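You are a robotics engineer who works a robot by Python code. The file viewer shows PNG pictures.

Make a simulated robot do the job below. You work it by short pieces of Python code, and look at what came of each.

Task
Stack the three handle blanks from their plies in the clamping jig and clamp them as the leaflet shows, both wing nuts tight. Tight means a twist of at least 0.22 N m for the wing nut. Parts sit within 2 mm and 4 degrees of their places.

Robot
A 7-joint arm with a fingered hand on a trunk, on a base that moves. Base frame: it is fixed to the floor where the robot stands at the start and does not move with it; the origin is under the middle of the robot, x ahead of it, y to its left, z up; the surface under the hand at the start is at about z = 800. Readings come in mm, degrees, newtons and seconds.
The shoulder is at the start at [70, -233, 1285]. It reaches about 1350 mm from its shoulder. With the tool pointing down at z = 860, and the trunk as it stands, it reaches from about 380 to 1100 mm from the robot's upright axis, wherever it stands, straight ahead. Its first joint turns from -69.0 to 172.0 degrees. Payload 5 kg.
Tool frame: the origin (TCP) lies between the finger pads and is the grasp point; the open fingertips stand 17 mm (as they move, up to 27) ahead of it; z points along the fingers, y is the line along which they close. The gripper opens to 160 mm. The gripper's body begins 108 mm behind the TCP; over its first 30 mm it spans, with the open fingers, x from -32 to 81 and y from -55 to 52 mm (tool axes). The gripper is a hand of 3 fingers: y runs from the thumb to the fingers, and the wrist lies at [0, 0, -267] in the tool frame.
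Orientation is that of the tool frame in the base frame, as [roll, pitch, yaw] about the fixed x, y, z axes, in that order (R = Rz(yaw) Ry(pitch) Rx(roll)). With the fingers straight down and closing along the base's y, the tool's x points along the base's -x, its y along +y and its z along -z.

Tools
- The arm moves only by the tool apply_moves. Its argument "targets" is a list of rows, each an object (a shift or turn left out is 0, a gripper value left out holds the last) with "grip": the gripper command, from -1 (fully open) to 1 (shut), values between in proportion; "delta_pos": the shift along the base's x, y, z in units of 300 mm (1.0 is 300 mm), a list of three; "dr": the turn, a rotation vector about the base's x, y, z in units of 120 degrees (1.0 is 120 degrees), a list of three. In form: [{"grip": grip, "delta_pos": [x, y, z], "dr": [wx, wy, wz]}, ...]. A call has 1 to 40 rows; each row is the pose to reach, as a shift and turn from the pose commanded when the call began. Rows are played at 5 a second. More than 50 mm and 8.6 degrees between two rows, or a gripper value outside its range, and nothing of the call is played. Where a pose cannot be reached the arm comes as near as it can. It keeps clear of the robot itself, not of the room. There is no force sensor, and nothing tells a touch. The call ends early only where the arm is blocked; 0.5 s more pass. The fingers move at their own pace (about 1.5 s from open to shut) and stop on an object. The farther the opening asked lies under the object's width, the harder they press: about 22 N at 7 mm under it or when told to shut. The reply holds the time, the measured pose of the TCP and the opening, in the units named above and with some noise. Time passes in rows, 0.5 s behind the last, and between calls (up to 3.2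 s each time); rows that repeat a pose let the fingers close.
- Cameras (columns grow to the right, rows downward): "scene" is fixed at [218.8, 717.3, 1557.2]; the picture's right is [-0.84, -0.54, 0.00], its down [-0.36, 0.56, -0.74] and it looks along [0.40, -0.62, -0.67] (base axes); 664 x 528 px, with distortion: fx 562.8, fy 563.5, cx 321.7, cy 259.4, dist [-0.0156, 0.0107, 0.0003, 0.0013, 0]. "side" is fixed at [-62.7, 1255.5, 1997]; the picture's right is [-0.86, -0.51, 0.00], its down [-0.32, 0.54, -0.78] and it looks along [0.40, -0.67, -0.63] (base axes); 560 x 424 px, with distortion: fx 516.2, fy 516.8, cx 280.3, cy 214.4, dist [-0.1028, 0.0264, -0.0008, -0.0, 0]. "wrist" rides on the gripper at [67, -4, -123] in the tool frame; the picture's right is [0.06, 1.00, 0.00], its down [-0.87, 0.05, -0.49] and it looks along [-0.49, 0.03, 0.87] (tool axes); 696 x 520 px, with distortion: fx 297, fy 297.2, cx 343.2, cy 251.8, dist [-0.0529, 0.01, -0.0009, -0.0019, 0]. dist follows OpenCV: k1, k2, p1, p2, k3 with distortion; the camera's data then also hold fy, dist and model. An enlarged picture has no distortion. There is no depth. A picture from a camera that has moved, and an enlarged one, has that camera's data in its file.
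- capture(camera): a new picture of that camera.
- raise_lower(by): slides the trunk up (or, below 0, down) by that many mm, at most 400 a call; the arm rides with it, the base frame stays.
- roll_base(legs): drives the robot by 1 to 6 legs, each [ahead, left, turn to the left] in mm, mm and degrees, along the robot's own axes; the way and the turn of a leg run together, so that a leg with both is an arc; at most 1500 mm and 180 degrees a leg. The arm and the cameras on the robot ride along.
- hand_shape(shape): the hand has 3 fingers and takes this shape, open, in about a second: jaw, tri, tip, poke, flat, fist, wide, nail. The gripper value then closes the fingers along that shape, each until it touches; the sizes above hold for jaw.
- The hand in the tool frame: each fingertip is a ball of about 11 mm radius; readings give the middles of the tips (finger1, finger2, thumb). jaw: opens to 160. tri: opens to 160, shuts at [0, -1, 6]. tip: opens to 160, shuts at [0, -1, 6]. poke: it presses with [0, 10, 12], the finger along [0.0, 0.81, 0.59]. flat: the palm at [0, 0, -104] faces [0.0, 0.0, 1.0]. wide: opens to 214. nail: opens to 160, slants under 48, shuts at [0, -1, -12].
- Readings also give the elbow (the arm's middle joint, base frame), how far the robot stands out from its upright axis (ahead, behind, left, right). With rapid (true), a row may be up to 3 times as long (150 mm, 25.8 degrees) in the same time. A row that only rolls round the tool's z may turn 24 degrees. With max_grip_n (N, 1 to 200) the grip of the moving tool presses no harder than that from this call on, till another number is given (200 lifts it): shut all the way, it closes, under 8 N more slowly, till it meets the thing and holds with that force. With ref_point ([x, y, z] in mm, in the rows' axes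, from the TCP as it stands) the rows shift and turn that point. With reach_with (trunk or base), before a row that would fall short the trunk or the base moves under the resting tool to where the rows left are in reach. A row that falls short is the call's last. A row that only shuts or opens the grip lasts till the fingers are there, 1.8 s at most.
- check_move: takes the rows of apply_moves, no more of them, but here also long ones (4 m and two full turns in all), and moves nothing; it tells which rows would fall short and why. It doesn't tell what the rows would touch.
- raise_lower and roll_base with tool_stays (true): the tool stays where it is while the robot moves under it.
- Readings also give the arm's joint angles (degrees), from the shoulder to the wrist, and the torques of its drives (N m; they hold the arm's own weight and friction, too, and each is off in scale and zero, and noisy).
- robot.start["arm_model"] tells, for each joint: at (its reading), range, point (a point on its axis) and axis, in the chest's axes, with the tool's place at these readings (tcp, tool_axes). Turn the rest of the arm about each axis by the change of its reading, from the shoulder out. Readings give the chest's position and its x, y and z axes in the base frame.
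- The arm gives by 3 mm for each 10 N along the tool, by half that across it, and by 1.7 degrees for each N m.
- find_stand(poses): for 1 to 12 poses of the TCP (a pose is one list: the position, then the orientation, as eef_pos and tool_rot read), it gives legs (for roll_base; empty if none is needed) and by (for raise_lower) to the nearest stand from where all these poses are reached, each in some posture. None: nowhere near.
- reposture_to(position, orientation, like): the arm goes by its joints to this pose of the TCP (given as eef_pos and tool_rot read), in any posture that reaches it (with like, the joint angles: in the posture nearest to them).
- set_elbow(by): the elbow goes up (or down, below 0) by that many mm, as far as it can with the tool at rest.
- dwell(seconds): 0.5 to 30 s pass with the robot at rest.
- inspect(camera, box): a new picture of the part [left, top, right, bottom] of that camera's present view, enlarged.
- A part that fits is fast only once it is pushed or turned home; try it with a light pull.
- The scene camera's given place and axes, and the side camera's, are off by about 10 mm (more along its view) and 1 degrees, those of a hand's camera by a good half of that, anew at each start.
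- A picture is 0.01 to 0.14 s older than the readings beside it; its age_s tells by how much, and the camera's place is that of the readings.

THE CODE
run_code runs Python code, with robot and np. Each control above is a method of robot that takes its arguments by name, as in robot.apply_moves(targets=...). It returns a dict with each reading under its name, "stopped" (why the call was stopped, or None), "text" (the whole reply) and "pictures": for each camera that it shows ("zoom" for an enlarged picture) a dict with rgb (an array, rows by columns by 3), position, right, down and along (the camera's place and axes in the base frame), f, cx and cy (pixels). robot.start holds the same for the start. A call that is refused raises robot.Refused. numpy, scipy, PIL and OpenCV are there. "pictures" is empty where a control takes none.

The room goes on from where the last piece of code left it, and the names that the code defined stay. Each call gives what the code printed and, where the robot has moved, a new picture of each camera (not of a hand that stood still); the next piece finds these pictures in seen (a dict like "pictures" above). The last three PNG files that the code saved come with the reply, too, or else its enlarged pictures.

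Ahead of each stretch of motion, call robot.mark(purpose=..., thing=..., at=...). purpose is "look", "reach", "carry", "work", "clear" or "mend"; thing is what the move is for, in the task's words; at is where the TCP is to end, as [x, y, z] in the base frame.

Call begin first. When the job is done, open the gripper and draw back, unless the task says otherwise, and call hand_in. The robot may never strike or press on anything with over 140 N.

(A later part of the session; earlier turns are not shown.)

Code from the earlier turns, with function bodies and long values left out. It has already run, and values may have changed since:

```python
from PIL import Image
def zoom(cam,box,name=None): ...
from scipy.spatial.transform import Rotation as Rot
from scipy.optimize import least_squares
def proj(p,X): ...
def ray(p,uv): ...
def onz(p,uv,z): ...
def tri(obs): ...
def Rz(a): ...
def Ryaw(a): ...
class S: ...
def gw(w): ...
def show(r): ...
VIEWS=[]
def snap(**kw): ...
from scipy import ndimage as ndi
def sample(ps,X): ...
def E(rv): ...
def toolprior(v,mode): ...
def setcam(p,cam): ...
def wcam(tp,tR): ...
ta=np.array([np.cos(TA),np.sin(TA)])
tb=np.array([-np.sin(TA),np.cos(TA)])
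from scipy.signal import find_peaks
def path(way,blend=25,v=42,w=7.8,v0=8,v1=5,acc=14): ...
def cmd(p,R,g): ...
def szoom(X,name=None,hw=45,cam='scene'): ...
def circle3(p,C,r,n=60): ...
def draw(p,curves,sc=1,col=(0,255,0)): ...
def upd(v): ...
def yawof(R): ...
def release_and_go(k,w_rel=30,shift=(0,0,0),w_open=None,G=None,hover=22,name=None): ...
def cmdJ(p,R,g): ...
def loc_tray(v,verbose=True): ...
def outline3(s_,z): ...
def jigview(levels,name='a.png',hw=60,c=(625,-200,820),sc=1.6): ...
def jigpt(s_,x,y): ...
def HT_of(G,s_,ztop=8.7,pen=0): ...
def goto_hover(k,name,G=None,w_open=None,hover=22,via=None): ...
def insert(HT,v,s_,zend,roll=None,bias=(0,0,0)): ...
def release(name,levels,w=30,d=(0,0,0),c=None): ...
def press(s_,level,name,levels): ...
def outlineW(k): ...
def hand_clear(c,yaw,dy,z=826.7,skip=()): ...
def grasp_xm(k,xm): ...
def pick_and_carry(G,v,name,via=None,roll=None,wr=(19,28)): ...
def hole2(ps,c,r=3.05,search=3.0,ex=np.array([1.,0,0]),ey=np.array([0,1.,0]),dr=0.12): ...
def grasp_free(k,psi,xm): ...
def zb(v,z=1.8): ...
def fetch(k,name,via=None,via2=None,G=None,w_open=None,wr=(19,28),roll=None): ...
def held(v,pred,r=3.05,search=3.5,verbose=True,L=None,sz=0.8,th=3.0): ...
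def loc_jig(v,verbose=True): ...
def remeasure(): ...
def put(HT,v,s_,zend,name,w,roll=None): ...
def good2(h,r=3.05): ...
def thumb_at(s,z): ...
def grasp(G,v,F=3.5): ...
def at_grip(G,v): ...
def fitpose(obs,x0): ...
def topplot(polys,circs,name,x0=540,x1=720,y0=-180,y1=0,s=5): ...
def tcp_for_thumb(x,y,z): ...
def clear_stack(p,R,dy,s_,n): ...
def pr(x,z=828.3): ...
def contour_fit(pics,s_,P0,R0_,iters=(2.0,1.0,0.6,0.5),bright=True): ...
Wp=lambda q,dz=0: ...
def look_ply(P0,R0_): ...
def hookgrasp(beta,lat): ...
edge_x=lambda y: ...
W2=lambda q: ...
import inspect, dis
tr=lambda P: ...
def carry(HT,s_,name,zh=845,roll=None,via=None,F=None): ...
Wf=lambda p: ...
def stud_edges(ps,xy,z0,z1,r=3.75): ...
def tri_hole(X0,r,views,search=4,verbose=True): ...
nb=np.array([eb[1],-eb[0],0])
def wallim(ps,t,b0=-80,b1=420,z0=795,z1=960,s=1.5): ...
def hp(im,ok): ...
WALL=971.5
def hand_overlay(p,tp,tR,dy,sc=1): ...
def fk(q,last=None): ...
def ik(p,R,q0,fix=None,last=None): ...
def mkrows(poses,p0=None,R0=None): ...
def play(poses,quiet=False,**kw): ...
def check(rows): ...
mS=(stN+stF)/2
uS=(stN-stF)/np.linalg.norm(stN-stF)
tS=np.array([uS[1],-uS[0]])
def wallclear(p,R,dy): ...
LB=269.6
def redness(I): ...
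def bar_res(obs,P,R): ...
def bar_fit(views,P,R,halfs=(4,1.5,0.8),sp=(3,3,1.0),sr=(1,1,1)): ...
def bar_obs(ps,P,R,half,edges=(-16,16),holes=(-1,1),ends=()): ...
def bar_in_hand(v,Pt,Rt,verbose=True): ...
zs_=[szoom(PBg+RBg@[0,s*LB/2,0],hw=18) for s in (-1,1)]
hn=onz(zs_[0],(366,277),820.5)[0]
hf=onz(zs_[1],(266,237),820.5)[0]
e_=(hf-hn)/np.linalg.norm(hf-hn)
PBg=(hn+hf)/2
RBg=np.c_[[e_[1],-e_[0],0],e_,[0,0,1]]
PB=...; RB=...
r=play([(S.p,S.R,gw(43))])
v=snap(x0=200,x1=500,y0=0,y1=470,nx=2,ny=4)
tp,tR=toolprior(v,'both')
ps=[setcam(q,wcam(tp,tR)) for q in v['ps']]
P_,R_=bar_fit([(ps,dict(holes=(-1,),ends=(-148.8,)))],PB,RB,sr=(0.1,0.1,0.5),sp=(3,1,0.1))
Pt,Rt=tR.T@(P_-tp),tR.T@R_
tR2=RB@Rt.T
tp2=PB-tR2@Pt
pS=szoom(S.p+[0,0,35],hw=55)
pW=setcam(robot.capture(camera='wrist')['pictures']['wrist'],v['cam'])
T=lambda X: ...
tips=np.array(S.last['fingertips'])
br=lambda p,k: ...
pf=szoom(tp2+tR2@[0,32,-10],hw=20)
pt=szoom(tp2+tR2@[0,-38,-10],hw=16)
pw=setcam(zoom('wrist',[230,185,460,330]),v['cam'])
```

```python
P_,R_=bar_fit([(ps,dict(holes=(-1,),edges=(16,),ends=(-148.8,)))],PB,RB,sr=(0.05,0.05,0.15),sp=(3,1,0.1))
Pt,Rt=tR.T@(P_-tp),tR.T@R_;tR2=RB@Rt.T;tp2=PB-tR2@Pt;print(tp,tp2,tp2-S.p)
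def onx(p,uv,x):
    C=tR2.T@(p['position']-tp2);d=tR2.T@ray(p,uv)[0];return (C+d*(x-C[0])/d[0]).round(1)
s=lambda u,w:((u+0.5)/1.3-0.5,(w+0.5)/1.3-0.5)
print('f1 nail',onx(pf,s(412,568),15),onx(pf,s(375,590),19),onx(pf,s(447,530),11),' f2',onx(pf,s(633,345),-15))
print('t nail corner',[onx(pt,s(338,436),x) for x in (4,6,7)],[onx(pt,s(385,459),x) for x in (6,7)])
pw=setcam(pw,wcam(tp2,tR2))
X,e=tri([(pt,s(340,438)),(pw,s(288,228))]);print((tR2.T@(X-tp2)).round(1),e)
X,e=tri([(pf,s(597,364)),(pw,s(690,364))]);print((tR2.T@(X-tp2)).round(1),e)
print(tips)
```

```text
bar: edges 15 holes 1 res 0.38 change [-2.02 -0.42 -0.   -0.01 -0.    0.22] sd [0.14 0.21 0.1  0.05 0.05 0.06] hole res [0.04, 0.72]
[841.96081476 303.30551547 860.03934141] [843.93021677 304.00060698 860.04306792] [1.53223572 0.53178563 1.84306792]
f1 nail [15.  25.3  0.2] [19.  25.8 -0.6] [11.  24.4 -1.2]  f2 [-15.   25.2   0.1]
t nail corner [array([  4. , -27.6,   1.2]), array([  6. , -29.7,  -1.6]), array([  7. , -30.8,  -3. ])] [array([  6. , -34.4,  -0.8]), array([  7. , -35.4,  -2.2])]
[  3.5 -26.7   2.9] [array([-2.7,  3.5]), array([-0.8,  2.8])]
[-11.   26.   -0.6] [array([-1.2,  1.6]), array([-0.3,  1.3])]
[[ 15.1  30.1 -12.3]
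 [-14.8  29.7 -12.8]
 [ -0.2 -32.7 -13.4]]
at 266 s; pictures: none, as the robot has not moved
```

```python
S.off=np.array([0.9,0.8,1.7]);S.roff=E([0,0,-0.15]);g=S.g
yawB=np.degrees(np.arctan2(RB[1,0],RB[0,0]))-90;Rb=Ryaw(yawB)
c=PB[:2]+RB[:2,1]*0.5+RB[:2,0]*0.7
rows=path([cmd([*(c-RB[:2,0]*2),842],Rb,g),cmd([*c,830],Rb,g),cmd([*c,813],Rb,g)],blend=8,v=20,v0=6,v1=5)
rows+=[cmd([*c,809],Rb,g),cmd([*c,806],Rb,g),cmd([*c,805.3],Rb,g),cmd([*c,805.3],Rb,1.0),cmd([*c,805.3],Rb,1.0)]
r=play(rows,max_grip_n=8)
v=snap(x0=200,x1=500,y0=0,y1=470,nx=2,ny=4)
tp,tR=toolprior(v,'both');print(tp)
zs_=[szoom(PB+RB@[0,s*LB/2,0],hw=18) for s in (-1,1)]
PB1,RB1=bar_fit([([zs_[0]],dict(holes=(-1,),edges=())),([zs_[1]],dict(holes=(1,),edges=()))],PB,RB,halfs=(3,1),sp=(5,5,0.05),sr=(0.02,0.02,3))
BAR0=bar_in_hand(v,tR.T@(PB1-tp),tR.T@RB1)
p=szoom([*c,822],hw=26);tips=np.array(S.last['fingertips'])
Image.fromarray(draw(br(p,1.1),[circle3(p,tp+tR@t,r) for t,r in zip(tips,(11,11,12))],1.3,(255,255,0))).save('a.png')
```

```text
t 269.1 pos [866.8, 306.1, 807.2] err [1.4 1.1 3.6] [-0.3  -0.03  0.09] w 29.7 tips [[14.3, 22.6, -12.0], [-15.4, 24.1, -12.3], [0.6, -30.7, -13.3]] stopped None
   q [89.9, -20.0, -114.2, 40.5, -73.8, 17.6, 147.1] tq [54.3, -0.63, 14.42, -3.3, -0.55, 0.69, 0.43]
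[866.82894832 306.35904467 807.22912539]
  bar: edges 0 holes 2 res 0.27 change [-0.34 -0.13  0.01 -0.01 -0.    0.06] sd [0.06 0.06 0.05 0.02 0.02 0.02] hole res [-0.0, -0.03, -0.0, 0.03]
  bar: edges 63 holes 1 res 0.22 change [ 2.800e-01  2.223e+01  1.116e+01 -1.400e-01  1.000e-02  1.000e-02] sd [0.04 0.41 0.17 0.11 0.16 0.02] hole res [-1.68, -0.76]
  in tool [ 20.96  -1.29 -24.55] turn [-0.14  0.01  0.01]
at 269 s; pictures: scene, wrist, side, a.png
```

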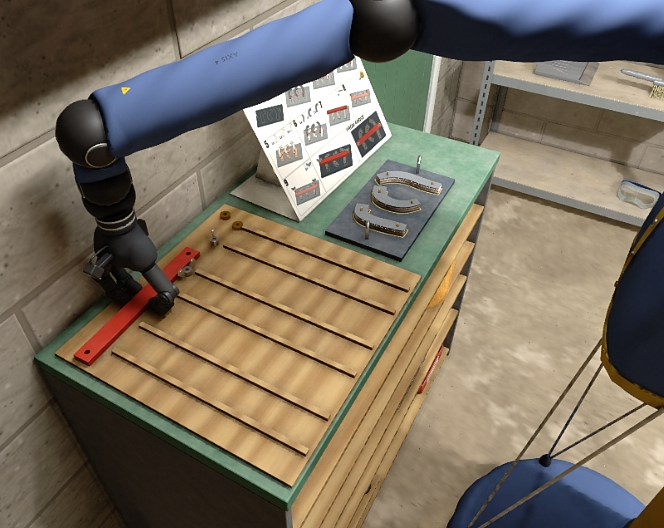

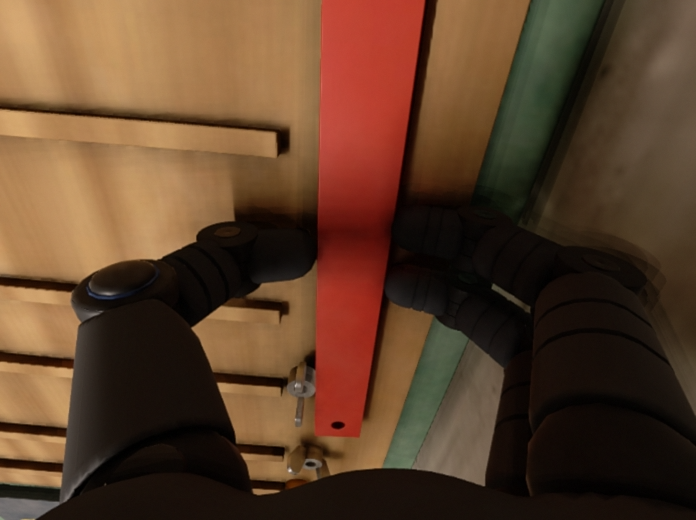

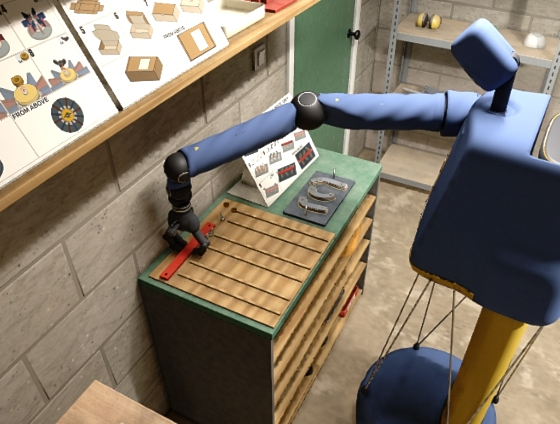

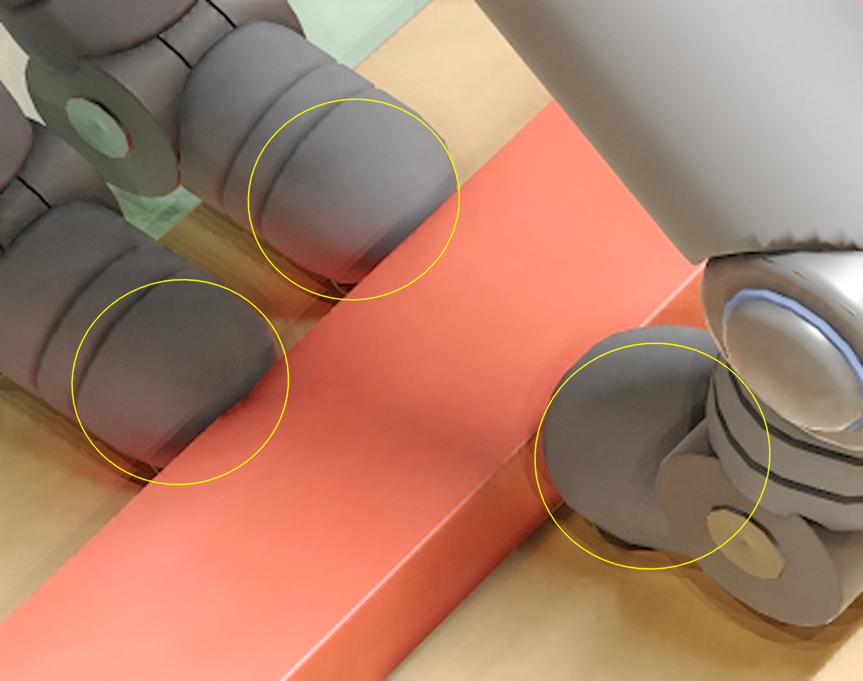

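```python
def bar_in_hand(v,Pt,Rt,halfs=(2.0,1.0),sp=(2,1.0,2)):
    ps=[setcam(q,wcam(np.zeros(3),np.eye(3))) for q in v['ps']]
    P,R=bar_fit([(ps,dict(holes=(),ends=(-148.8,)))],Pt,Rt,sr=(1,1,1),sp=sp,halfs=halfs)
    print('  in tool',P.round(2),'turn',Rot.from_matrix(Rt.T@R).as_rotvec(degrees=True).round(2));return P,R
BAR0=bar_in_hand(v,tR.T@(PB1-tp),tR.T@RB1)
r=play([cmd([*(c+RB[:2,0]*0.3),807.2],Rb,1.0)]*2)
v=snap(x0=200,x1=500,y0=0,y1=470,nx=2,ny=4);BAR0=bar_in_hand(v,*BAR0)
tips=np.array(S.last['fingertips']);dy=(tips[0,1]+tips[1,1])/2-tips[2,1];print('dy',dy)
if dy<52.5:
    robot.mark(purpose='carry',thing='red clamp bar',at=[*mS.round(1).tolist(),830])
    p0=S.p.copy();r=play([(p0+[0,0,3],S.R,1.0),(p0+[0,0,10],S.R,1.0)])
    v=snap(x0=200,x1=500,y0=0,y1=470,nx=2,ny=4);BAR1=bar_in_hand(v,*BAR0)
szoom([866,305,820],'a.png',95);
```

```text
bar: edges 43 holes 0 res 0.22 change [-0.73  0.03 -1.64 -0.55  0.02  0.04] sd [0.04 0.47 0.38 0.18 0.16 0.02] hole res []
  in tool [ -1.17  -2.35 -11.64] turn [-0.55  0.02  0.04]
t 270.0 pos [865.5, 306.0, 806.8] err [-0.2  1.   1.3] [-0.31  0.07  0.09] w 26.5 tips [[14.6, 22.3, -11.1], [-14.5, 21.6, -11.6], [-0.1, -27.8, -13.6]] stopped None
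   q [89.9, -20.0, -114.2, 40.6, -73.9, 17.6, 147.1] tq [58.1, 0.49, 15.44, -4.18, -0.04, 0.36, 0.41]
  bar: edges 40 holes 0 res 0.23 change [ 0.41 -0.02 -0.66 -0.16 -0.21 -0.01] sd [0.04 0.48 0.31 0.16 0.16 0.02] hole res []
  in tool [ -1.2   -1.94 -10.98] turn [-0.16 -0.21 -0.01]
dy 49.75
t 270.9 pos [865.6, 307.6, 816.8] err [-0.1  2.6  1.3] [-0.31  0.07  0.09] w 25.8 tips [[15.6, 22.2, -11.3], [-14.5, 21.6, -11.6], [-0.1, -27.8, -13.6]] stopped None
   q [91.5, -19.8, -115.6, 42.1, -73.1, 19.7, 148.6] tq [62.26, 1.64, 16.03, -5.2, -0.06, -0.08, 0.49]
  bar: edges 44 holes 0 res 0.23 change [-0.13  0.28 -0.4  -0.6   0.12 -0.04] sd [0.04 0.42 0.32 0.16 0.25 0.02] hole res []
  in tool [ -0.92  -2.07 -10.58] turn [-0.6   0.12 -0.04]
at 271 s; pictures: scene, wrist, side, a.png
```

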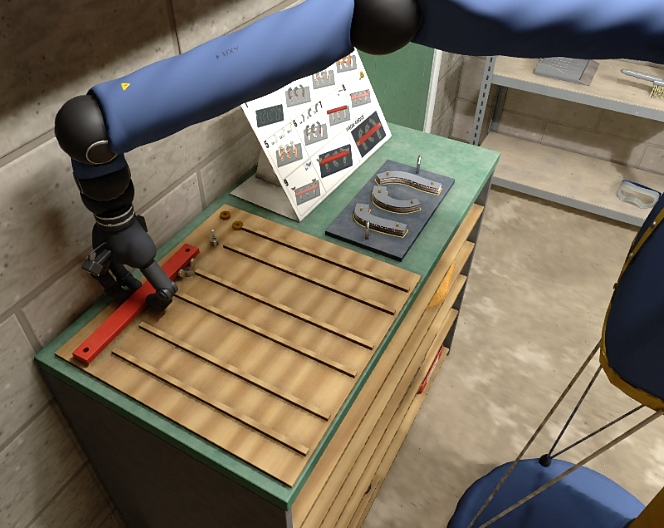

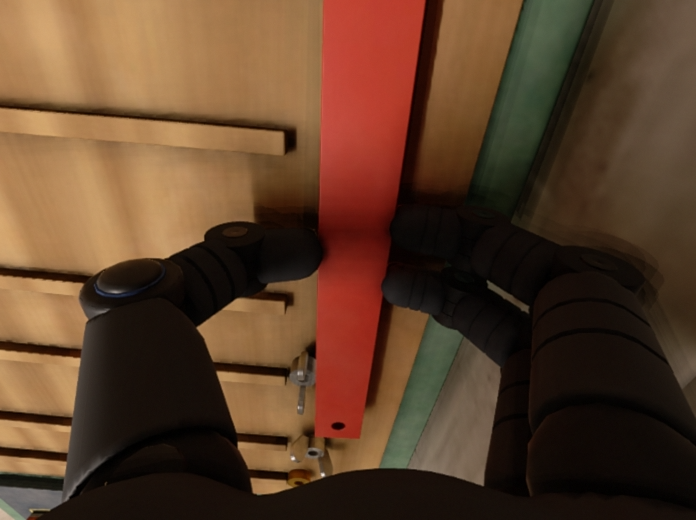

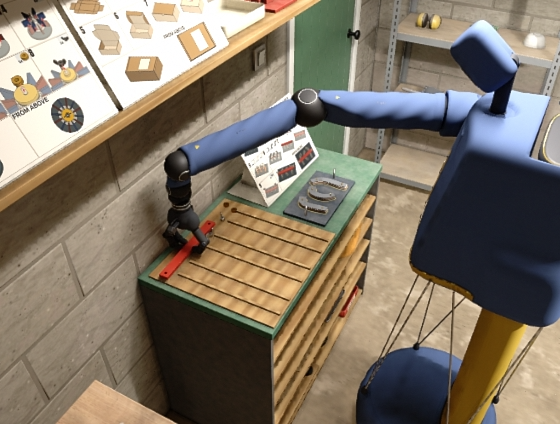

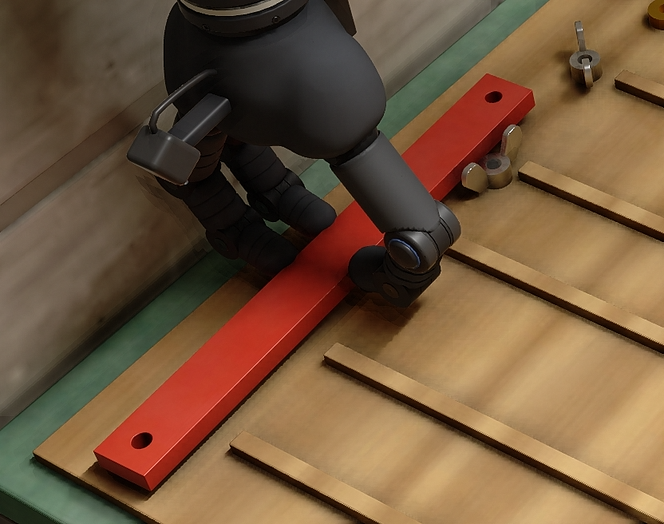

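```python
v2=snap(x0=200,x1=500,y0=0,y1=470,nx=2,ny=4);BAR2=bar_in_hand(v2,*BAR1)
r=robot.capture(camera='wrist');print(r['text'][:400])
tp,tR=toolprior(v2,'both');P_,R_=tp+tR@BAR2[0],tR@BAR2[1]
for s in (-1,1):
    X=P_+R_@[0,s*LB/2,0]+[0,0,1.4]
    tri_hole(X,4.77,[('S',[szoom(X,hw=16)],0.1),('D',[szoom(X,hw=12,cam='side')],0.2)])
    print(X.round(2))
def bar_width(v,P,R):
    ps=[setcam(q,wcam(np.zeros(3),np.eye(3))) for q in v['ps']];obs=bar_obs(ps,P,R,1.0,holes=(),ends=(-148.8,));e=bar_res(obs,P,R)*0.12
    Q=np.array([o[3] for o in obs]);out=[]
    for u0,u1 in ((-146,-90),(-90,-30),(25,90)):
        m=(Q[:,1]>u0)&(Q[:,1]<u1);out.append([round(float(np.median(e[m&(Q[:,0]==t)])),2) if (m&(Q[:,0]==t)).any() else None for t in (-16,16)])
    return out,round(float(np.median(e[Q[:,1]<-148])),2)
for vv in VIEWS[-4:]: print(vv['r']['time'],bar_width(vv,*BAR0))
```

```text
bar: edges 43 holes 0 res 0.3 change [ 0.01  0.05  0.07 -0.    0.41  0.  ] sd [0.04 0.42 0.32 0.16 0.33 0.02] hole res []
  in tool [ -0.86  -2.06 -10.64] turn [-0.    0.41  0.  ]
taken
[877.54 172.3  830.81] [('S', 4.84, np.float64(0.92), 0.05), ('D', 4.78, np.float64(0.77), 0.33)]
[876.86 171.4  831.21]
[851.11 439.86 826.75] [('S', 4.83, np.float64(1.0), 0.04), ('D', 4.81, np.float64(0.98), 0.17)]
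[849.4  439.53 824.95]
269.1 ([[0.43, -0.36], [0.49, None], [0.5, None]], 0.45)
270.0 ([[-0.0, -0.0], [-0.01, None], [-0.07, None]], -0.01)
numpy/_core/fromnumeric.py:3860: RuntimeWarning: Mean of empty slice.
  return _methods._mean(a, axis=axis, dtype=dtype,
numpy/_core/_methods.py:144: RuntimeWarning: invalid value encountered in scalar divide
  ret = ret.dtype.type(ret / rcount)
270.9 ([[0.27, -0.03], [0.22, None], [0.02, None]], nan)
270.9 ([[0.27, -0.02], [0.23, None], [0.02, None]], nan)
at 271 s; pictures: 976_zoom.png, 977_zoom.png, 978_zoom.png
```

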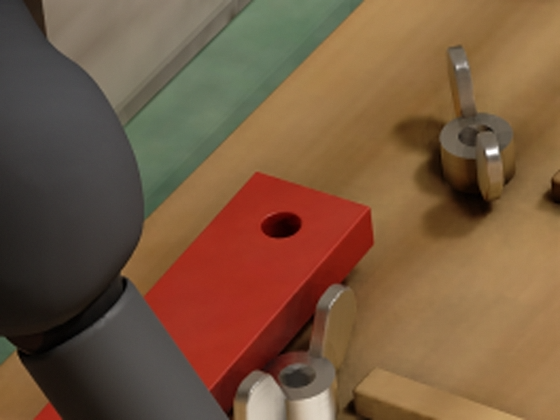

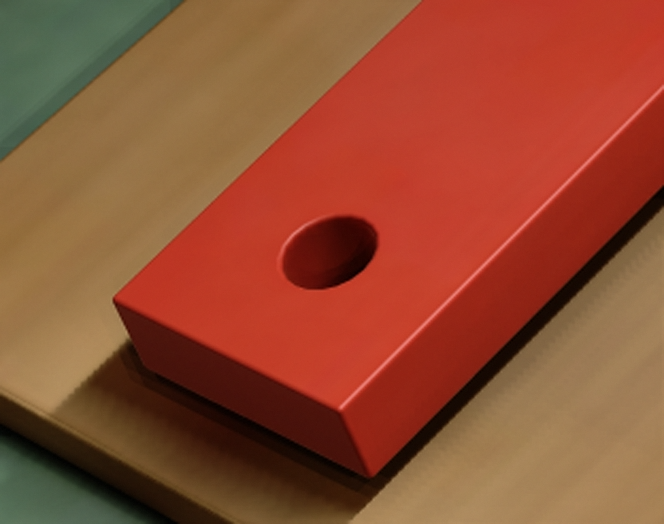

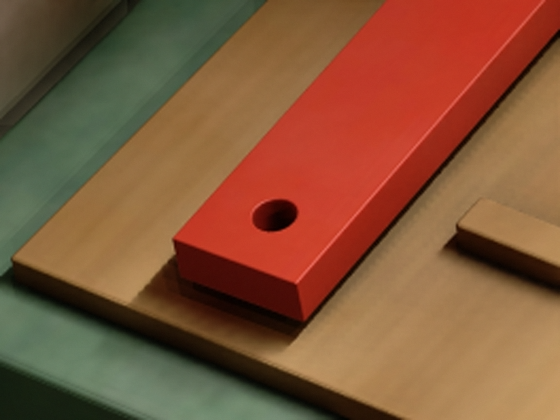

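```python
p0=S.p.copy()
rows=path([(p0+[0,0,20],S.R,1.0),(p0+[-14,-2,34],S.R,1.0),(p0+[-70,-20,40],E([0,0,2])@S.R,1.0)],blend=12,v=26,v0=6,v1=5,acc=8)
r=play(rows)
v=snap(x0=200,x1=500,y0=0,y1=470,nx=2,ny=4);BAR2=bar_in_hand(v,*BAR1,halfs=(3,1.5,1))
print(bar_width(v,*BAR1),bar_width(v2,*BAR1))
tp,tR=toolprior(v,'both');P_,R_=tp+tR@BAR2[0],tR@BAR2[1]
for s in (-1,1):
    X=P_+R_@[0,s*LB/2,0]+[0.8,0.5,1.0]
    try: print(tR.T@(tri_hole(X,4.77,[('S',[szoom(X,hw=16)],0.1),('D',[szoom(X,hw=12,cam='side')],0.2)])-tp))
    except Exception as e: print(e)
szoom(tp,'a.png',100);zoom('wrist',[230,185,460,330],'b.png');
```

```text
t 273.1 pos [795.6, 285.2, 857.6] err [-0.1  0.2  2.1] [-0.2  -0.03 -0.01] w 25.8 tips [[15.6, 22.2, -11.3], [-14.5, 21.6, -11.6], [-0.1, -27.8, -13.6]] stopped None
   q [95.3, -10.9, -108.4, 64.8, -74.6, 12.5, 158.8] tq [59.01, 2.77, 21.11, -4.76, -0.08, 0.18, 0.38]
  bar: edges 68 holes 0 res 0.26 change [ 0.06 -0.29  0.99  0.37 -0.34 -0.08] sd [0.04 0.41 0.22 0.13 0.16 0.02] hole res []
  in tool [ -1.19  -2.01 -11.57] turn [ 0.37 -0.34 -0.08]
([[0.1, 0.02], [0.09, 0.14], [0.02, 0.47]], 0.31) ([[-0.0, 0.01], [-0.0, None], [0.01, None]], -0.02)
[811.55 150.78 872.03] [('S', 4.81, np.float64(1.0), 0.03), ('D', 4.76, np.float64(0.94), 0.16)]
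[-135.73702566   -1.78945717  -13.96656354]
[776.9  417.53 868.78] [('S', 4.84, np.float64(1.0), 0.03), ('D', 4.8, np.float64(1.0), 0.13)]
[133.2567412    0.13506472 -11.49275387]
at 273 s; pictures: scene, wrist, side, a.png, b.png
```

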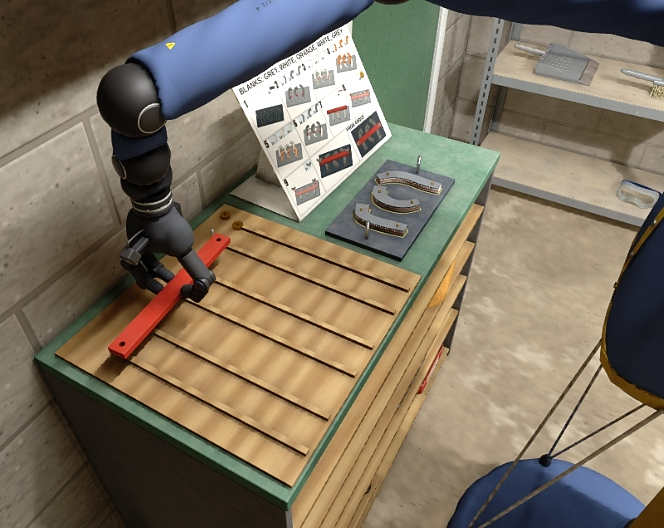

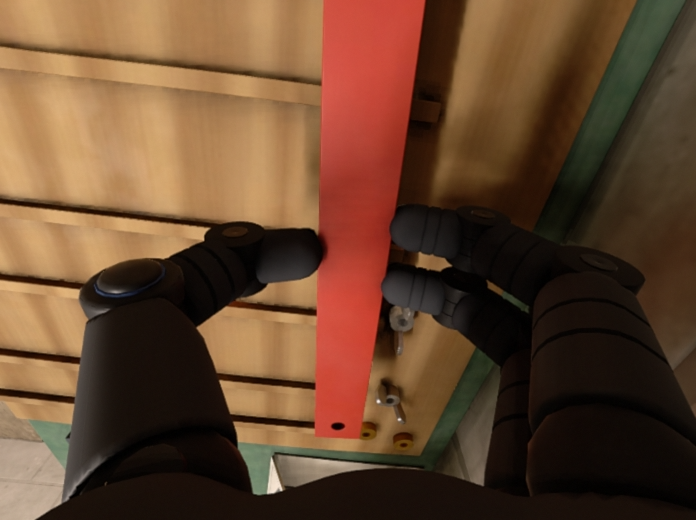

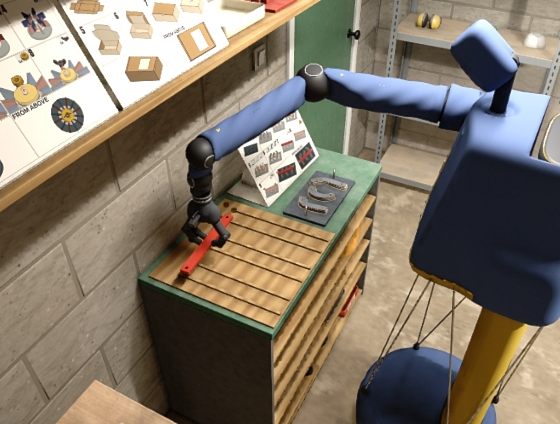

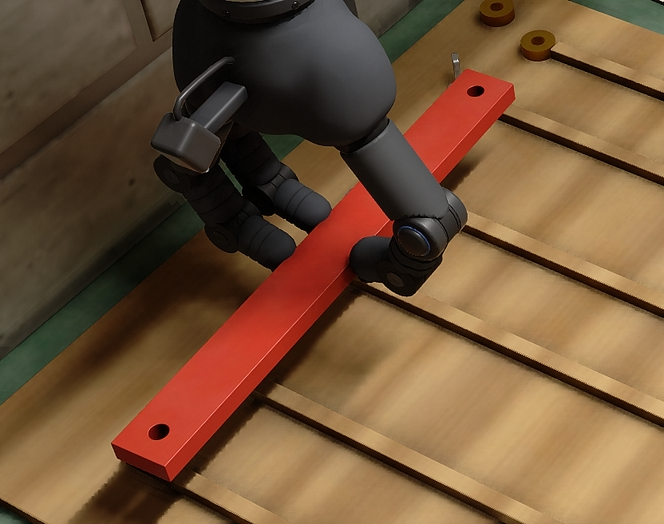

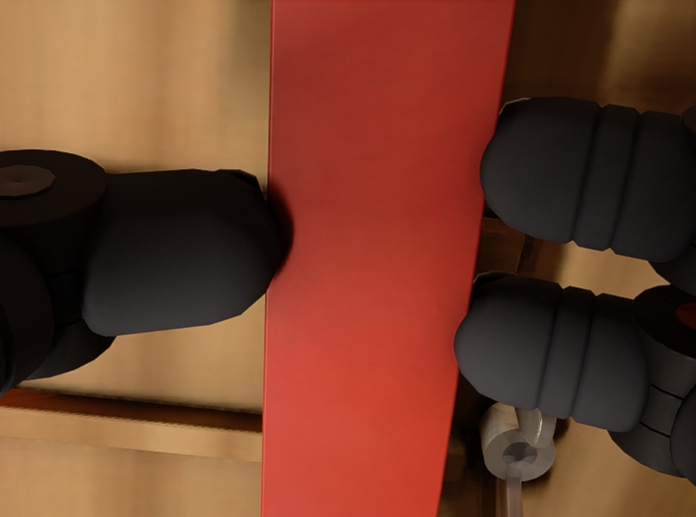

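```python
Pt,Rt=BAR2
ey=Rt[:,1].copy();ey[2]=np.tan(np.radians(0.55));ey/=np.linalg.norm(ey);ez=np.array([0,0,-1.]);ez-=ey*(ey@ez);ez/=np.linalg.norm(ez);Rt=np.c_[np.cross(ey,ez),ey,ez];Pt=np.array([-1.2,-2.0,-12.0])
RW=np.c_[np.r_[tS,0],np.r_[uS,0],[0,0,1]]
def bar_pose(zb,Pt,Rt,d=(0,0)):
    R=RW@Rt.T;return np.r_[mS+d,zb+12]-R@Pt,R
S.off=np.array([0.0,1.4,1.3]);S.roff=np.eye(3)
pH,RH_=bar_pose(864.5,Pt,Rt);print(pH,yawof(RH_))
way=[(np.array([735,222,880.]),Ryaw(-78),1.0),(np.array([665,30,890.]),Ryaw(-77),1.0),cmd(pH+[2,25,20],E([0,0,1.5])@RH_,1.0),cmd(pH+[0,0,10],RH_,1.0),cmd(pH,RH_,1.0)]
rows=path(way,blend=22,v=36,v0=6,v1=2.5,acc=8);t=robot.check_move(targets=mkrows(rows))['text'];print(len(rows),t)
if 'every row' in t:
    r=play(rows)
    v=snap(x0=60,x1=640,y0=0,y1=470,nx=3,ny=3);loc_jig(v)
    BAR3=bar_in_hand(v,*BAR2,halfs=(2,1))
    szoom([*stN,866],'a.png',22);szoom([*stF,866],'b.png',30,cam='side');zoom('wrist',[285,385,401,472],'c.png')
```

```text
[ 626.38927341 -196.34354296  864.51214596] 273.9270240086457
20 every row is in reach
fingertips at the last pose, as now bent (base frame): [[648.0, -180.0, 876.0], [650.0, -210.0, 876.0], [599.0, -198.0, 877.0]]
t 278.3 pos [627.2, -196.3, 865.5] err [0.8 1.4 2.3] [-0.56  0.06  0.17] w 25.7 tips [[15.6, 22.2, -11.3], [-14.5, 21.6, -11.6], [-0.1, -27.8, -13.6]] stopped None
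   q [103.1, 41.1, -115.3, 121.9, -70.9, -0.4, 164.4] tq [47.63, -3.64, 21.21, -0.63, 0.07, 0.14, 0.52]
outline pts 51 holes 0 res 0.06 sd [0.13 0.1  0.19] true-read [ 0.15  0.47  0.19 -0.    0.03  0.28] true-cmd [0.48 1.41 2.08]
  bar: edges 53 holes 0 res 0.15 change [ 0.06  0.05 -0.8  -0.27 -0.74 -0.09] sd [0.13 0.53 0.68 0.35 0.31 0.07] hole res []
  in tool [ -1.15  -1.95 -10.77] turn [-0.27 -0.74 -0.09]
at 278 s; pictures: scene, wrist, side, a.png, b.png, c.png
```

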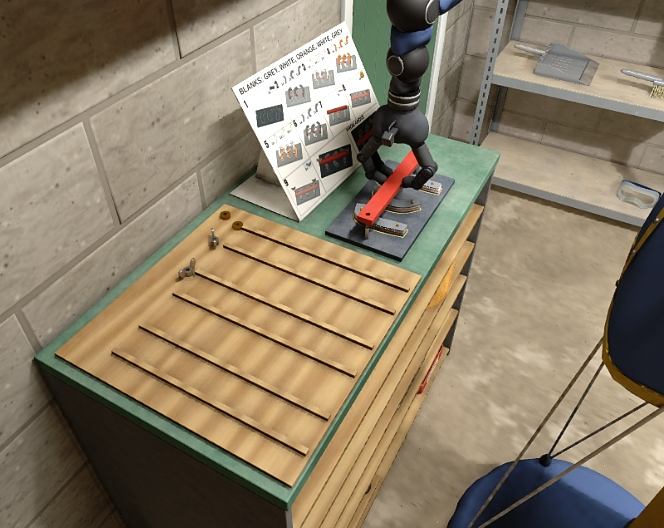

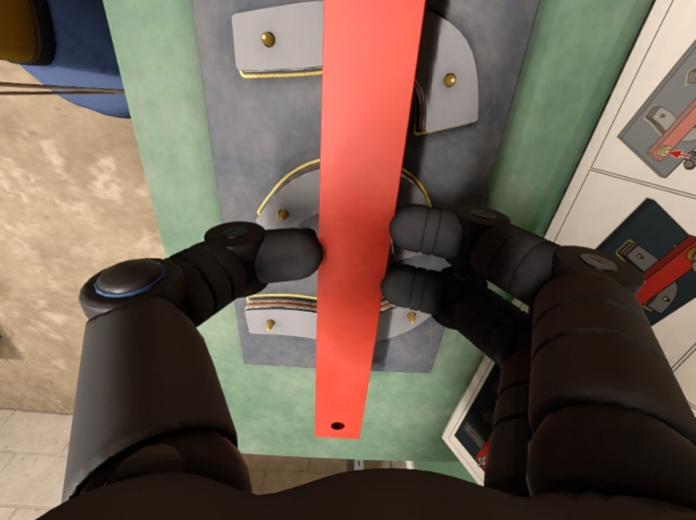

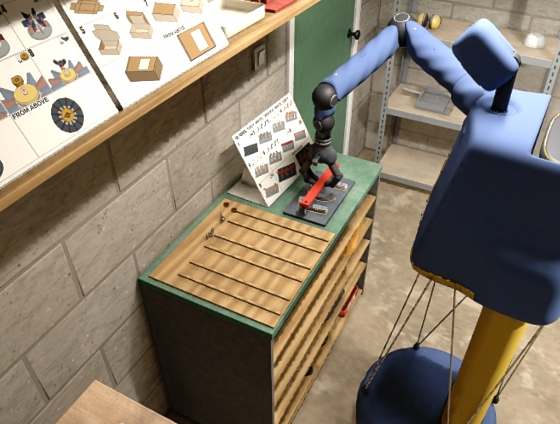

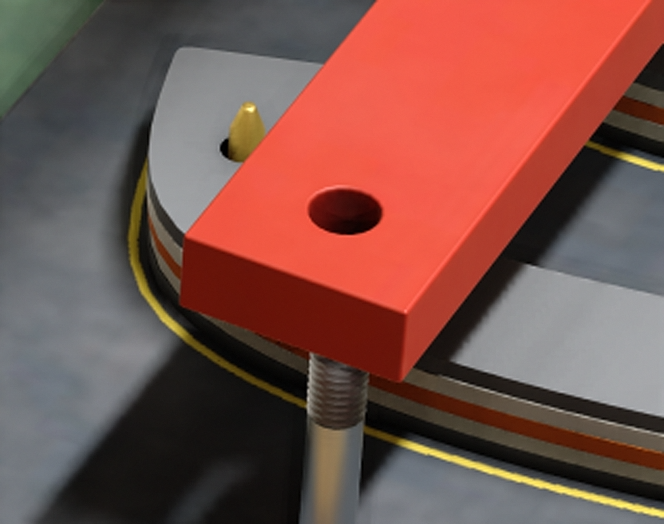

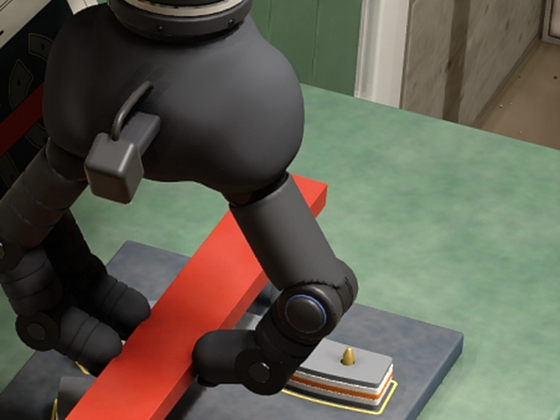

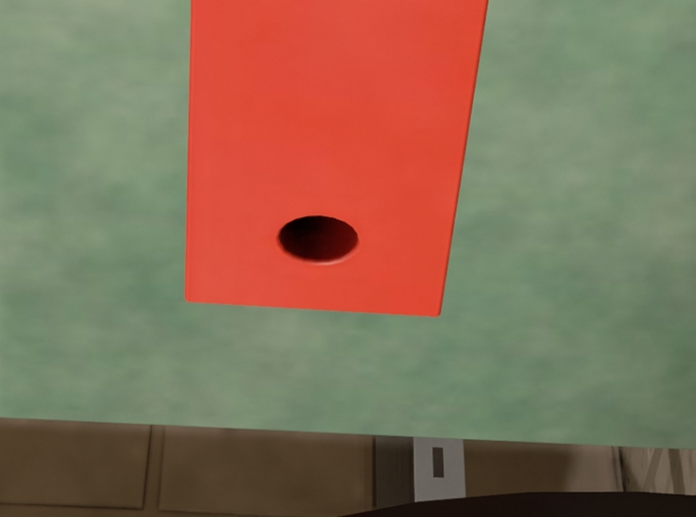

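```python
src=inspect.getsource(loc_jig).replace("def loc_jig(v,verbose=True):","def loc_jig2(v,verbose=True,sr=(0.15,0.15,0.6),sp=0.8):").replace("x[:3]/0.6,x[3:]/0.1]","x[:3]/sp,x[3:]/sr]").replace("[:3].round(2),'true-read'",".round(2),'true-read'")
exec(src)
def redness(I): return (I[...,0]-I[...,1])/(I.sum(-1)+30)*1.25
def bar_at_jig(v,P,R):
    loc_jig2(v);ps=[setcam(q,v['cam']) for q in v['ps']]
    zN=szoom(P+R@[0,LB/2-15,-6],hw=26);dN=szoom(P+R@[0,LB/2-15,-6],hw=20,cam='side');zF=szoom(P+R@[0,-110,0],hw=40);dF=szoom(P+R@[0,-110,0],hw=30,cam='side')
    views=[(ps,dict(holes=(),ends=(-148.8,))),([zN],dict(holes=(1,),edges=(16,))),([dN],dict(holes=(1,),edges=())),([zF],dict(holes=(-1,),edges=(16,),ends=(-148.8,))),([dF],dict(holes=(),edges=(16,),ends=(-148.8,)))]
    P,R=bar_fit(views,P,R,halfs=(2.5,1.2,0.8),sp=(3,3,3),sr=(1,0.5,1))
    for s,st in ((1,stN),(-1,stF)):
        X=P+R@[0,s*LB/2,-12];print('  hole-stud',(X[:2]-st).round(2),'underside z',X[2].round(1))
    box=lambda z:P+np.array([[-16,-148.8,z],[16,-148.8,z],[16,148.8,z],[-16,148.8,z],[-16,-148.8,z]])@R.T
    t=np.linspace(0,2*np.pi,40);ci=[P+np.c_[4.77*np.cos(t),s*LB/2+4.77*np.sin(t),0*t]@R.T for s in (1,-1)]
    Image.fromarray(np.hstack([draw(p,[proj(p,x) for x in [box(0),box(-12)]+ci],1,(0,255,255)) for p in (zN,zF)])).save('a.png')
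    return P,R
PJ,RJ=bar_at_jig(v,v['tp']+v['tR']@Pt,v['tR']@Rt)
print(v['tR'].T@(PJ-v['tp']),Rot.from_matrix(RW.T@RJ).as_rotvec(degrees=True))
```

```text
outline pts 51 holes 0 res 0.06 sd [0.17 0.13 0.23 0.14 0.15 0.08] true-read [0.15 0.46 0.22 0.02 0.04 0.3 ] true-cmd [0.49 1.4  2.1 ]
  bar: edges 168 holes 2 res 0.76 change [-0.08 -3.2  -0.13  0.73 -0.82  0.01] sd [0.04 0.24 0.08 0.06 0.16 0.03] hole res [0.16, 6.13, 0.0, 6.28]
  hole-stud [-0.37 -3.24] underside z 865.8
  hole-stud [ 1.99 -2.84] underside z 864.6
[ -4.38789997  -2.1001422  -11.87923209] [ 0.26241445 -0.67951537  0.50467768]
at 278 s; pictures: a.png
```

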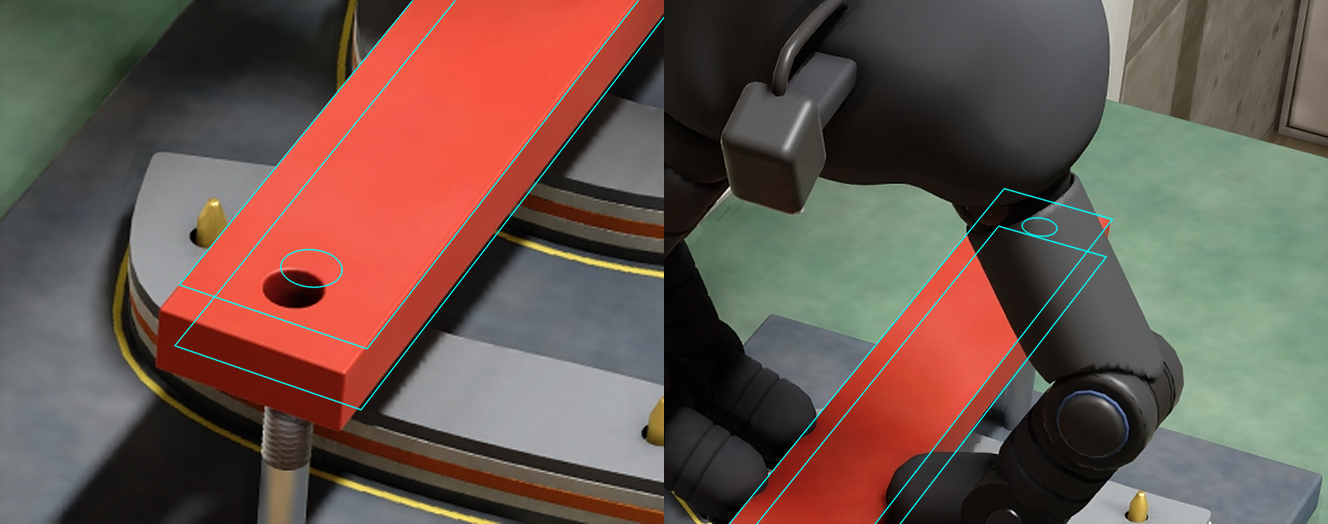

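```python
def bar_at_jig(v,P,R):
    loc_jig2(v);ps=[setcam(q,v['cam']) for q in v['ps']]
    zN=szoom(P+R@[0,LB/2-15,-6],hw=26);dN=szoom(P+R@[0,LB/2-15,-6],hw=20,cam='side');zF=szoom(P+R@[0,-110,0],hw=40);dF=szoom(P+R@[0,-110,0],hw=30,cam='side')
    wF=setcam(zoom('wrist',[285,385,401,472]),v['cam'])
    P0,R0_=P,R
    for half in (3,1.5,0.8):
        obs=bar_obs(ps,P,R,half,holes=(),ends=())+[o for o in bar_obs([wF],P,R,half,edges=(),holes=(),ends=(-148.8,))]+bar_obs([zN],P,R,half+1,edges=(16,),holes=(1,))+bar_obs([dN],P,R,half+1,edges=(),holes=(1,))
        obs=[o[:5]+((0.25 if o[0]=='e' else 0.05),) for o in obs]
        f=lambda x:np.r_[bar_res(obs,P0+R0_@x[:3],R0_@E(x[3:])),x[:3]/3,x[3:]/[1,0.4,1]]
        o=least_squares(f,np.zeros(6));o=least_squares(f,o.x,loss='soft_l1');P,R=P0+R0_@o.x[:3],R0_@E(o.x[3:])
    e=o.fun[:-6]*[q[5] for q in obs]
    print('  n',len(obs),'res',np.median(np.abs(e)).round(2),'holes',[round(x,2) for q,x in zip(obs,e) if q[0]=='h'],'end',np.round([x for q,x in zip(obs,e) if q[3][1]<-148],2),'sd',np.sqrt(np.diag(np.linalg.inv(o.jac.T@o.jac))).round(2))
    for s,st in ((1,stN),(-1,stF)):
        X=P+R@[0,s*LB/2,-12];print('  hole-stud',(X[:2]-st).round(2),'underside z',X[2].round(1))
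    box=lambda z:P+np.array([[-16,-148.8,z],[16,-148.8,z],[16,148.8,z],[-16,148.8,z],[-16,-148.8,z]])@R.T
    t=np.linspace(0,2*np.pi,40);ci=[P+np.c_[4.77*np.cos(t),s*LB/2+4.77*np.sin(t),0*t]@R.T for s in (1,-1)]
    ims=[draw(p,[proj(p,x) for x in [box(0),box(-12)]+ci],1,(0,255,255))[:420,:560 if p is dF else 664] for p in (zN,zF,wF,dF)]
    Image.fromarray(np.vstack([np.hstack(ims[:2])[:,:1224],np.hstack(ims[2:])])).save('a.png')
    return P,R
PJ,RJ=bar_at_jig(v,v['tp']+v['tR']@Pt,v['tR']@Rt)
print(v['tR'].T@(PJ-v['tp']),Rot.from_matrix(RW.T@RJ).as_rotvec(degrees=True))
```

```text
outline pts 51 holes 0 res 0.06 sd [0.17 0.13 0.23 0.14 0.15 0.08] true-read [0.15 0.46 0.22 0.02 0.04 0.3 ] true-cmd [0.49 1.4  2.1 ]
  n 110 res 0.14 holes [np.float64(0.18), np.float64(-0.03), np.float64(0.06), np.float64(0.11)] end [-0.17 -0.11 -0.04  0.02  0.09  0.13  0.18  0.27  0.36] sd [0.05 0.27 0.18 0.02 0.3  0.03]
  hole-stud [-0.38  1.53] underside z 864.8
  hole-stud [1.3  1.89] underside z 867.1
[  0.53187968  -1.94073633 -12.62124381] [-0.4860784   0.00875065  0.35975208]
at 278 s; pictures: a.png
```

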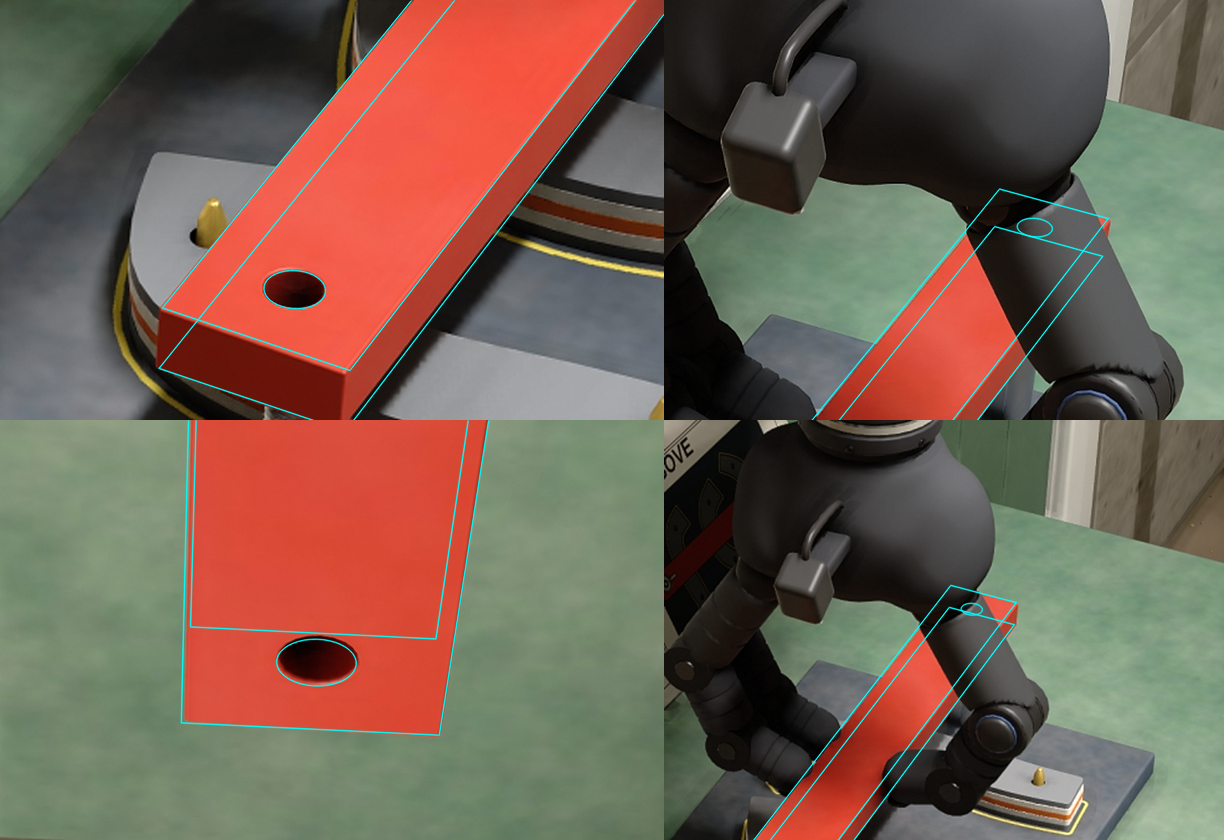

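```python
vJ=v
print([(i,vv['r']['time']) for i,vv in list(enumerate(VIEWS))[-9:]])
vg=[vv for vv in VIEWS if vv['r']['time']==270.0][0]
tpg,tRg=toolprior(vg,'both');pg=[setcam(q,wcam(tpg,tRg)) for q in vg['ps']]
sz=szoom([815,345,816],hw=20)
def railpatch(ps,b0,s=12):
    t=np.arange(825,852,1/s);b=np.arange(b0+12,b0-12,-1/s);X=np.zeros((len(t),len(b),3));X[...,:2]=t[::-1,None,None]*ta+b[None,:,None]*tb;X[...,2]=816.6
    return sample(ps,X)[0],b
ims=[]
for ps_ in ([sz],pg):
    im,b=railpatch(ps_,291.5);ims.append(im);pr=im[150:300].mean((0,2));g_=ndi.gaussian_filter1d(pr,1.5,order=1)
    k=find_peaks(np.abs(g_),height=0.35)[0];print([(round(b[i],2),round(g_[i],1)) for i in k])
Image.fromarray(np.clip(np.hstack(ims)*1.4,0,255).astype(np.uint8)).resize((1152,648)).save('a.png')
print(tpg,tRg.T@(PB1-tpg),Rot.from_matrix(tRg@Ryaw(yawof(tRg)).T).as_rotvec(degrees=True))
```

```text
[(83, 258.1), (84, 259.0), (85, 266.4), (86, 269.1), (87, 270.0), (88, 270.9), (89, 270.9), (90, 273.1), (91, 278.3)]
[(np.float64(302.67), np.float32(-2.6)), (np.float64(302.25), np.float32(-2.7)), (np.float64(301.58), np.float32(-3.1)), (np.float64(300.67), np.float32(2.3)), (np.float64(299.83), np.float32(0.7)), (np.float64(297.0), np.float32(9.8)), (np.float64(295.67), np.float32(-0.5)), (np.float64(287.42), np.float32(-1.6)), (np.float64(286.33), np.float32(0.6)), (np.float64(285.08), np.float32(0.6))]
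[(np.float64(302.92), np.float32(-0.4)), (np.float64(300.08), np.float32(-3.6)), (np.float64(299.58), np.float32(-3.1)), (np.float64(298.83), np.float32(4.5)), (np.float64(297.83), np.float32(12.3)), (np.float64(296.75), np.float32(-0.7)), (np.float64(288.42), np.float32(-4.5)), (np.float64(287.92), np.float32(0.5)), (np.float64(286.83), np.float32(0.8)), (np.float64(286.17), np.float32(0.5))]
[864.97520537 305.47142854 806.62761397] [ -0.52592749   0.26464113 -13.88162863] [-0.32480379  0.14000663 -0.00046632]
at 278 s; pictures: a.png
```

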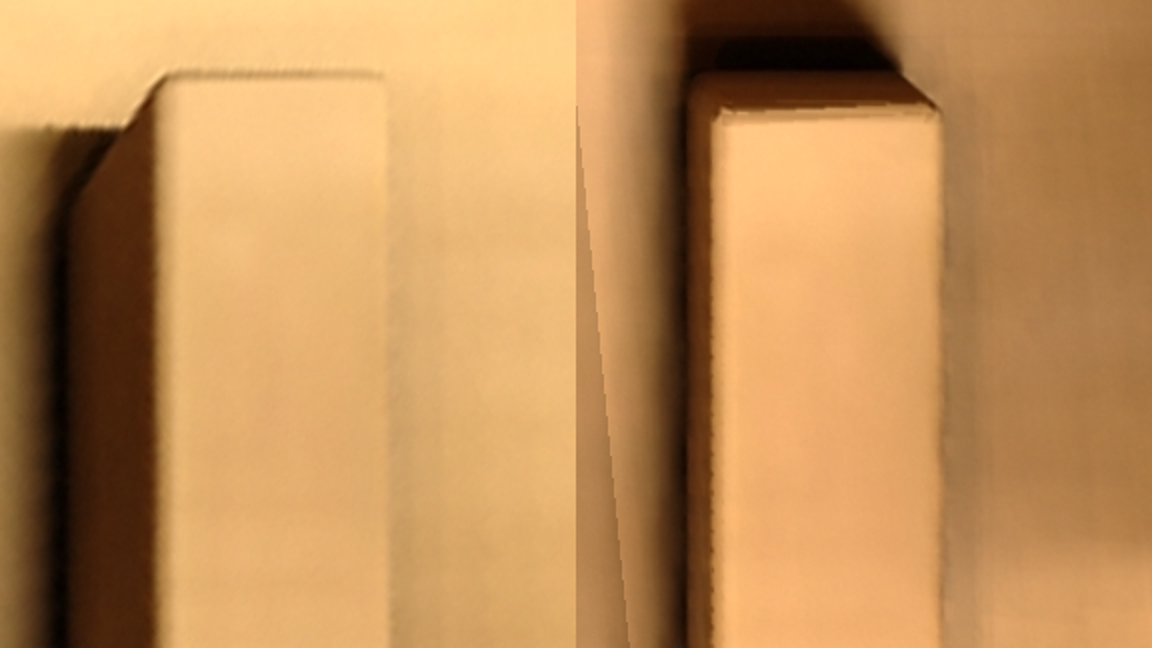

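```python
v=vJ;upd(v);Pt,Rt=v['tR'].T@(PJ-v['tp']),v['tR'].T@RJ
S.off[2]=1.7
rows=[cmd(*bar_pose(z,Pt,Rt,d=np.array([0.0,0.1])),1.0) for z in (864,862.3,860.7,859,857,854.5)]
r=play(rows)
v=snap(x0=60,x1=640,y0=0,y1=470,nx=3,ny=3)
tp,tR=toolprior(v,'both')
PJ,RJ=bar_at_jig(v,tp+tR@Pt+[0,0.4,0],RW)
print(v['tR'].T@(PJ-v['tp']),Pt,Rot.from_matrix(RW.T@RJ).as_rotvec(degrees=True),Rot.from_matrix(Rt.T@v['tR'].T@RJ).as_rotvec(degrees=True))
```

```text
t 279.8 pos [626.6, -198.1, 853.7] err [0.7 1.3 1.5] [-0.24  0.1   0.03] w 25.0 tips [[15.6, 22.2, -11.3], [-15.0, 21.6, -11.0], [-0.1, -27.8, -13.6]] stopped None
   q [102.0, 41.9, -115.4, 121.7, -70.0, -1.4, 164.0] tq [48.11, -3.12, 21.79, 0.41, 0.15, -0.05, 0.38]
outline pts 52 holes 0 res 0.05 sd [0.15 0.11 0.22 0.14 0.16 0.08] true-read [-0.68 -0.24  0.21  0.    0.05  0.22] true-cmd [0.49 0.66 1.73]
  n 96 res 0.07 holes [np.float64(0.16), np.float64(-0.3), np.float64(-0.44), np.float64(0.45)] end [] sd [0.07 0.78 0.23 0.11 0.63 0.04]
  hole-stud [-0.73  1.6 ] underside z 859.6
  hole-stud [0.09 2.09] underside z 849.3
[  2.63174315  -2.18010222 -12.51452134] [  0.53187968  -1.94073633 -12.62124381] [ 2.17740675 -0.40249021  0.17240358] [ 1.91783629 -0.39952383  0.38843875]
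at 280 s; pictures: scene, wrist, side, a.png
```

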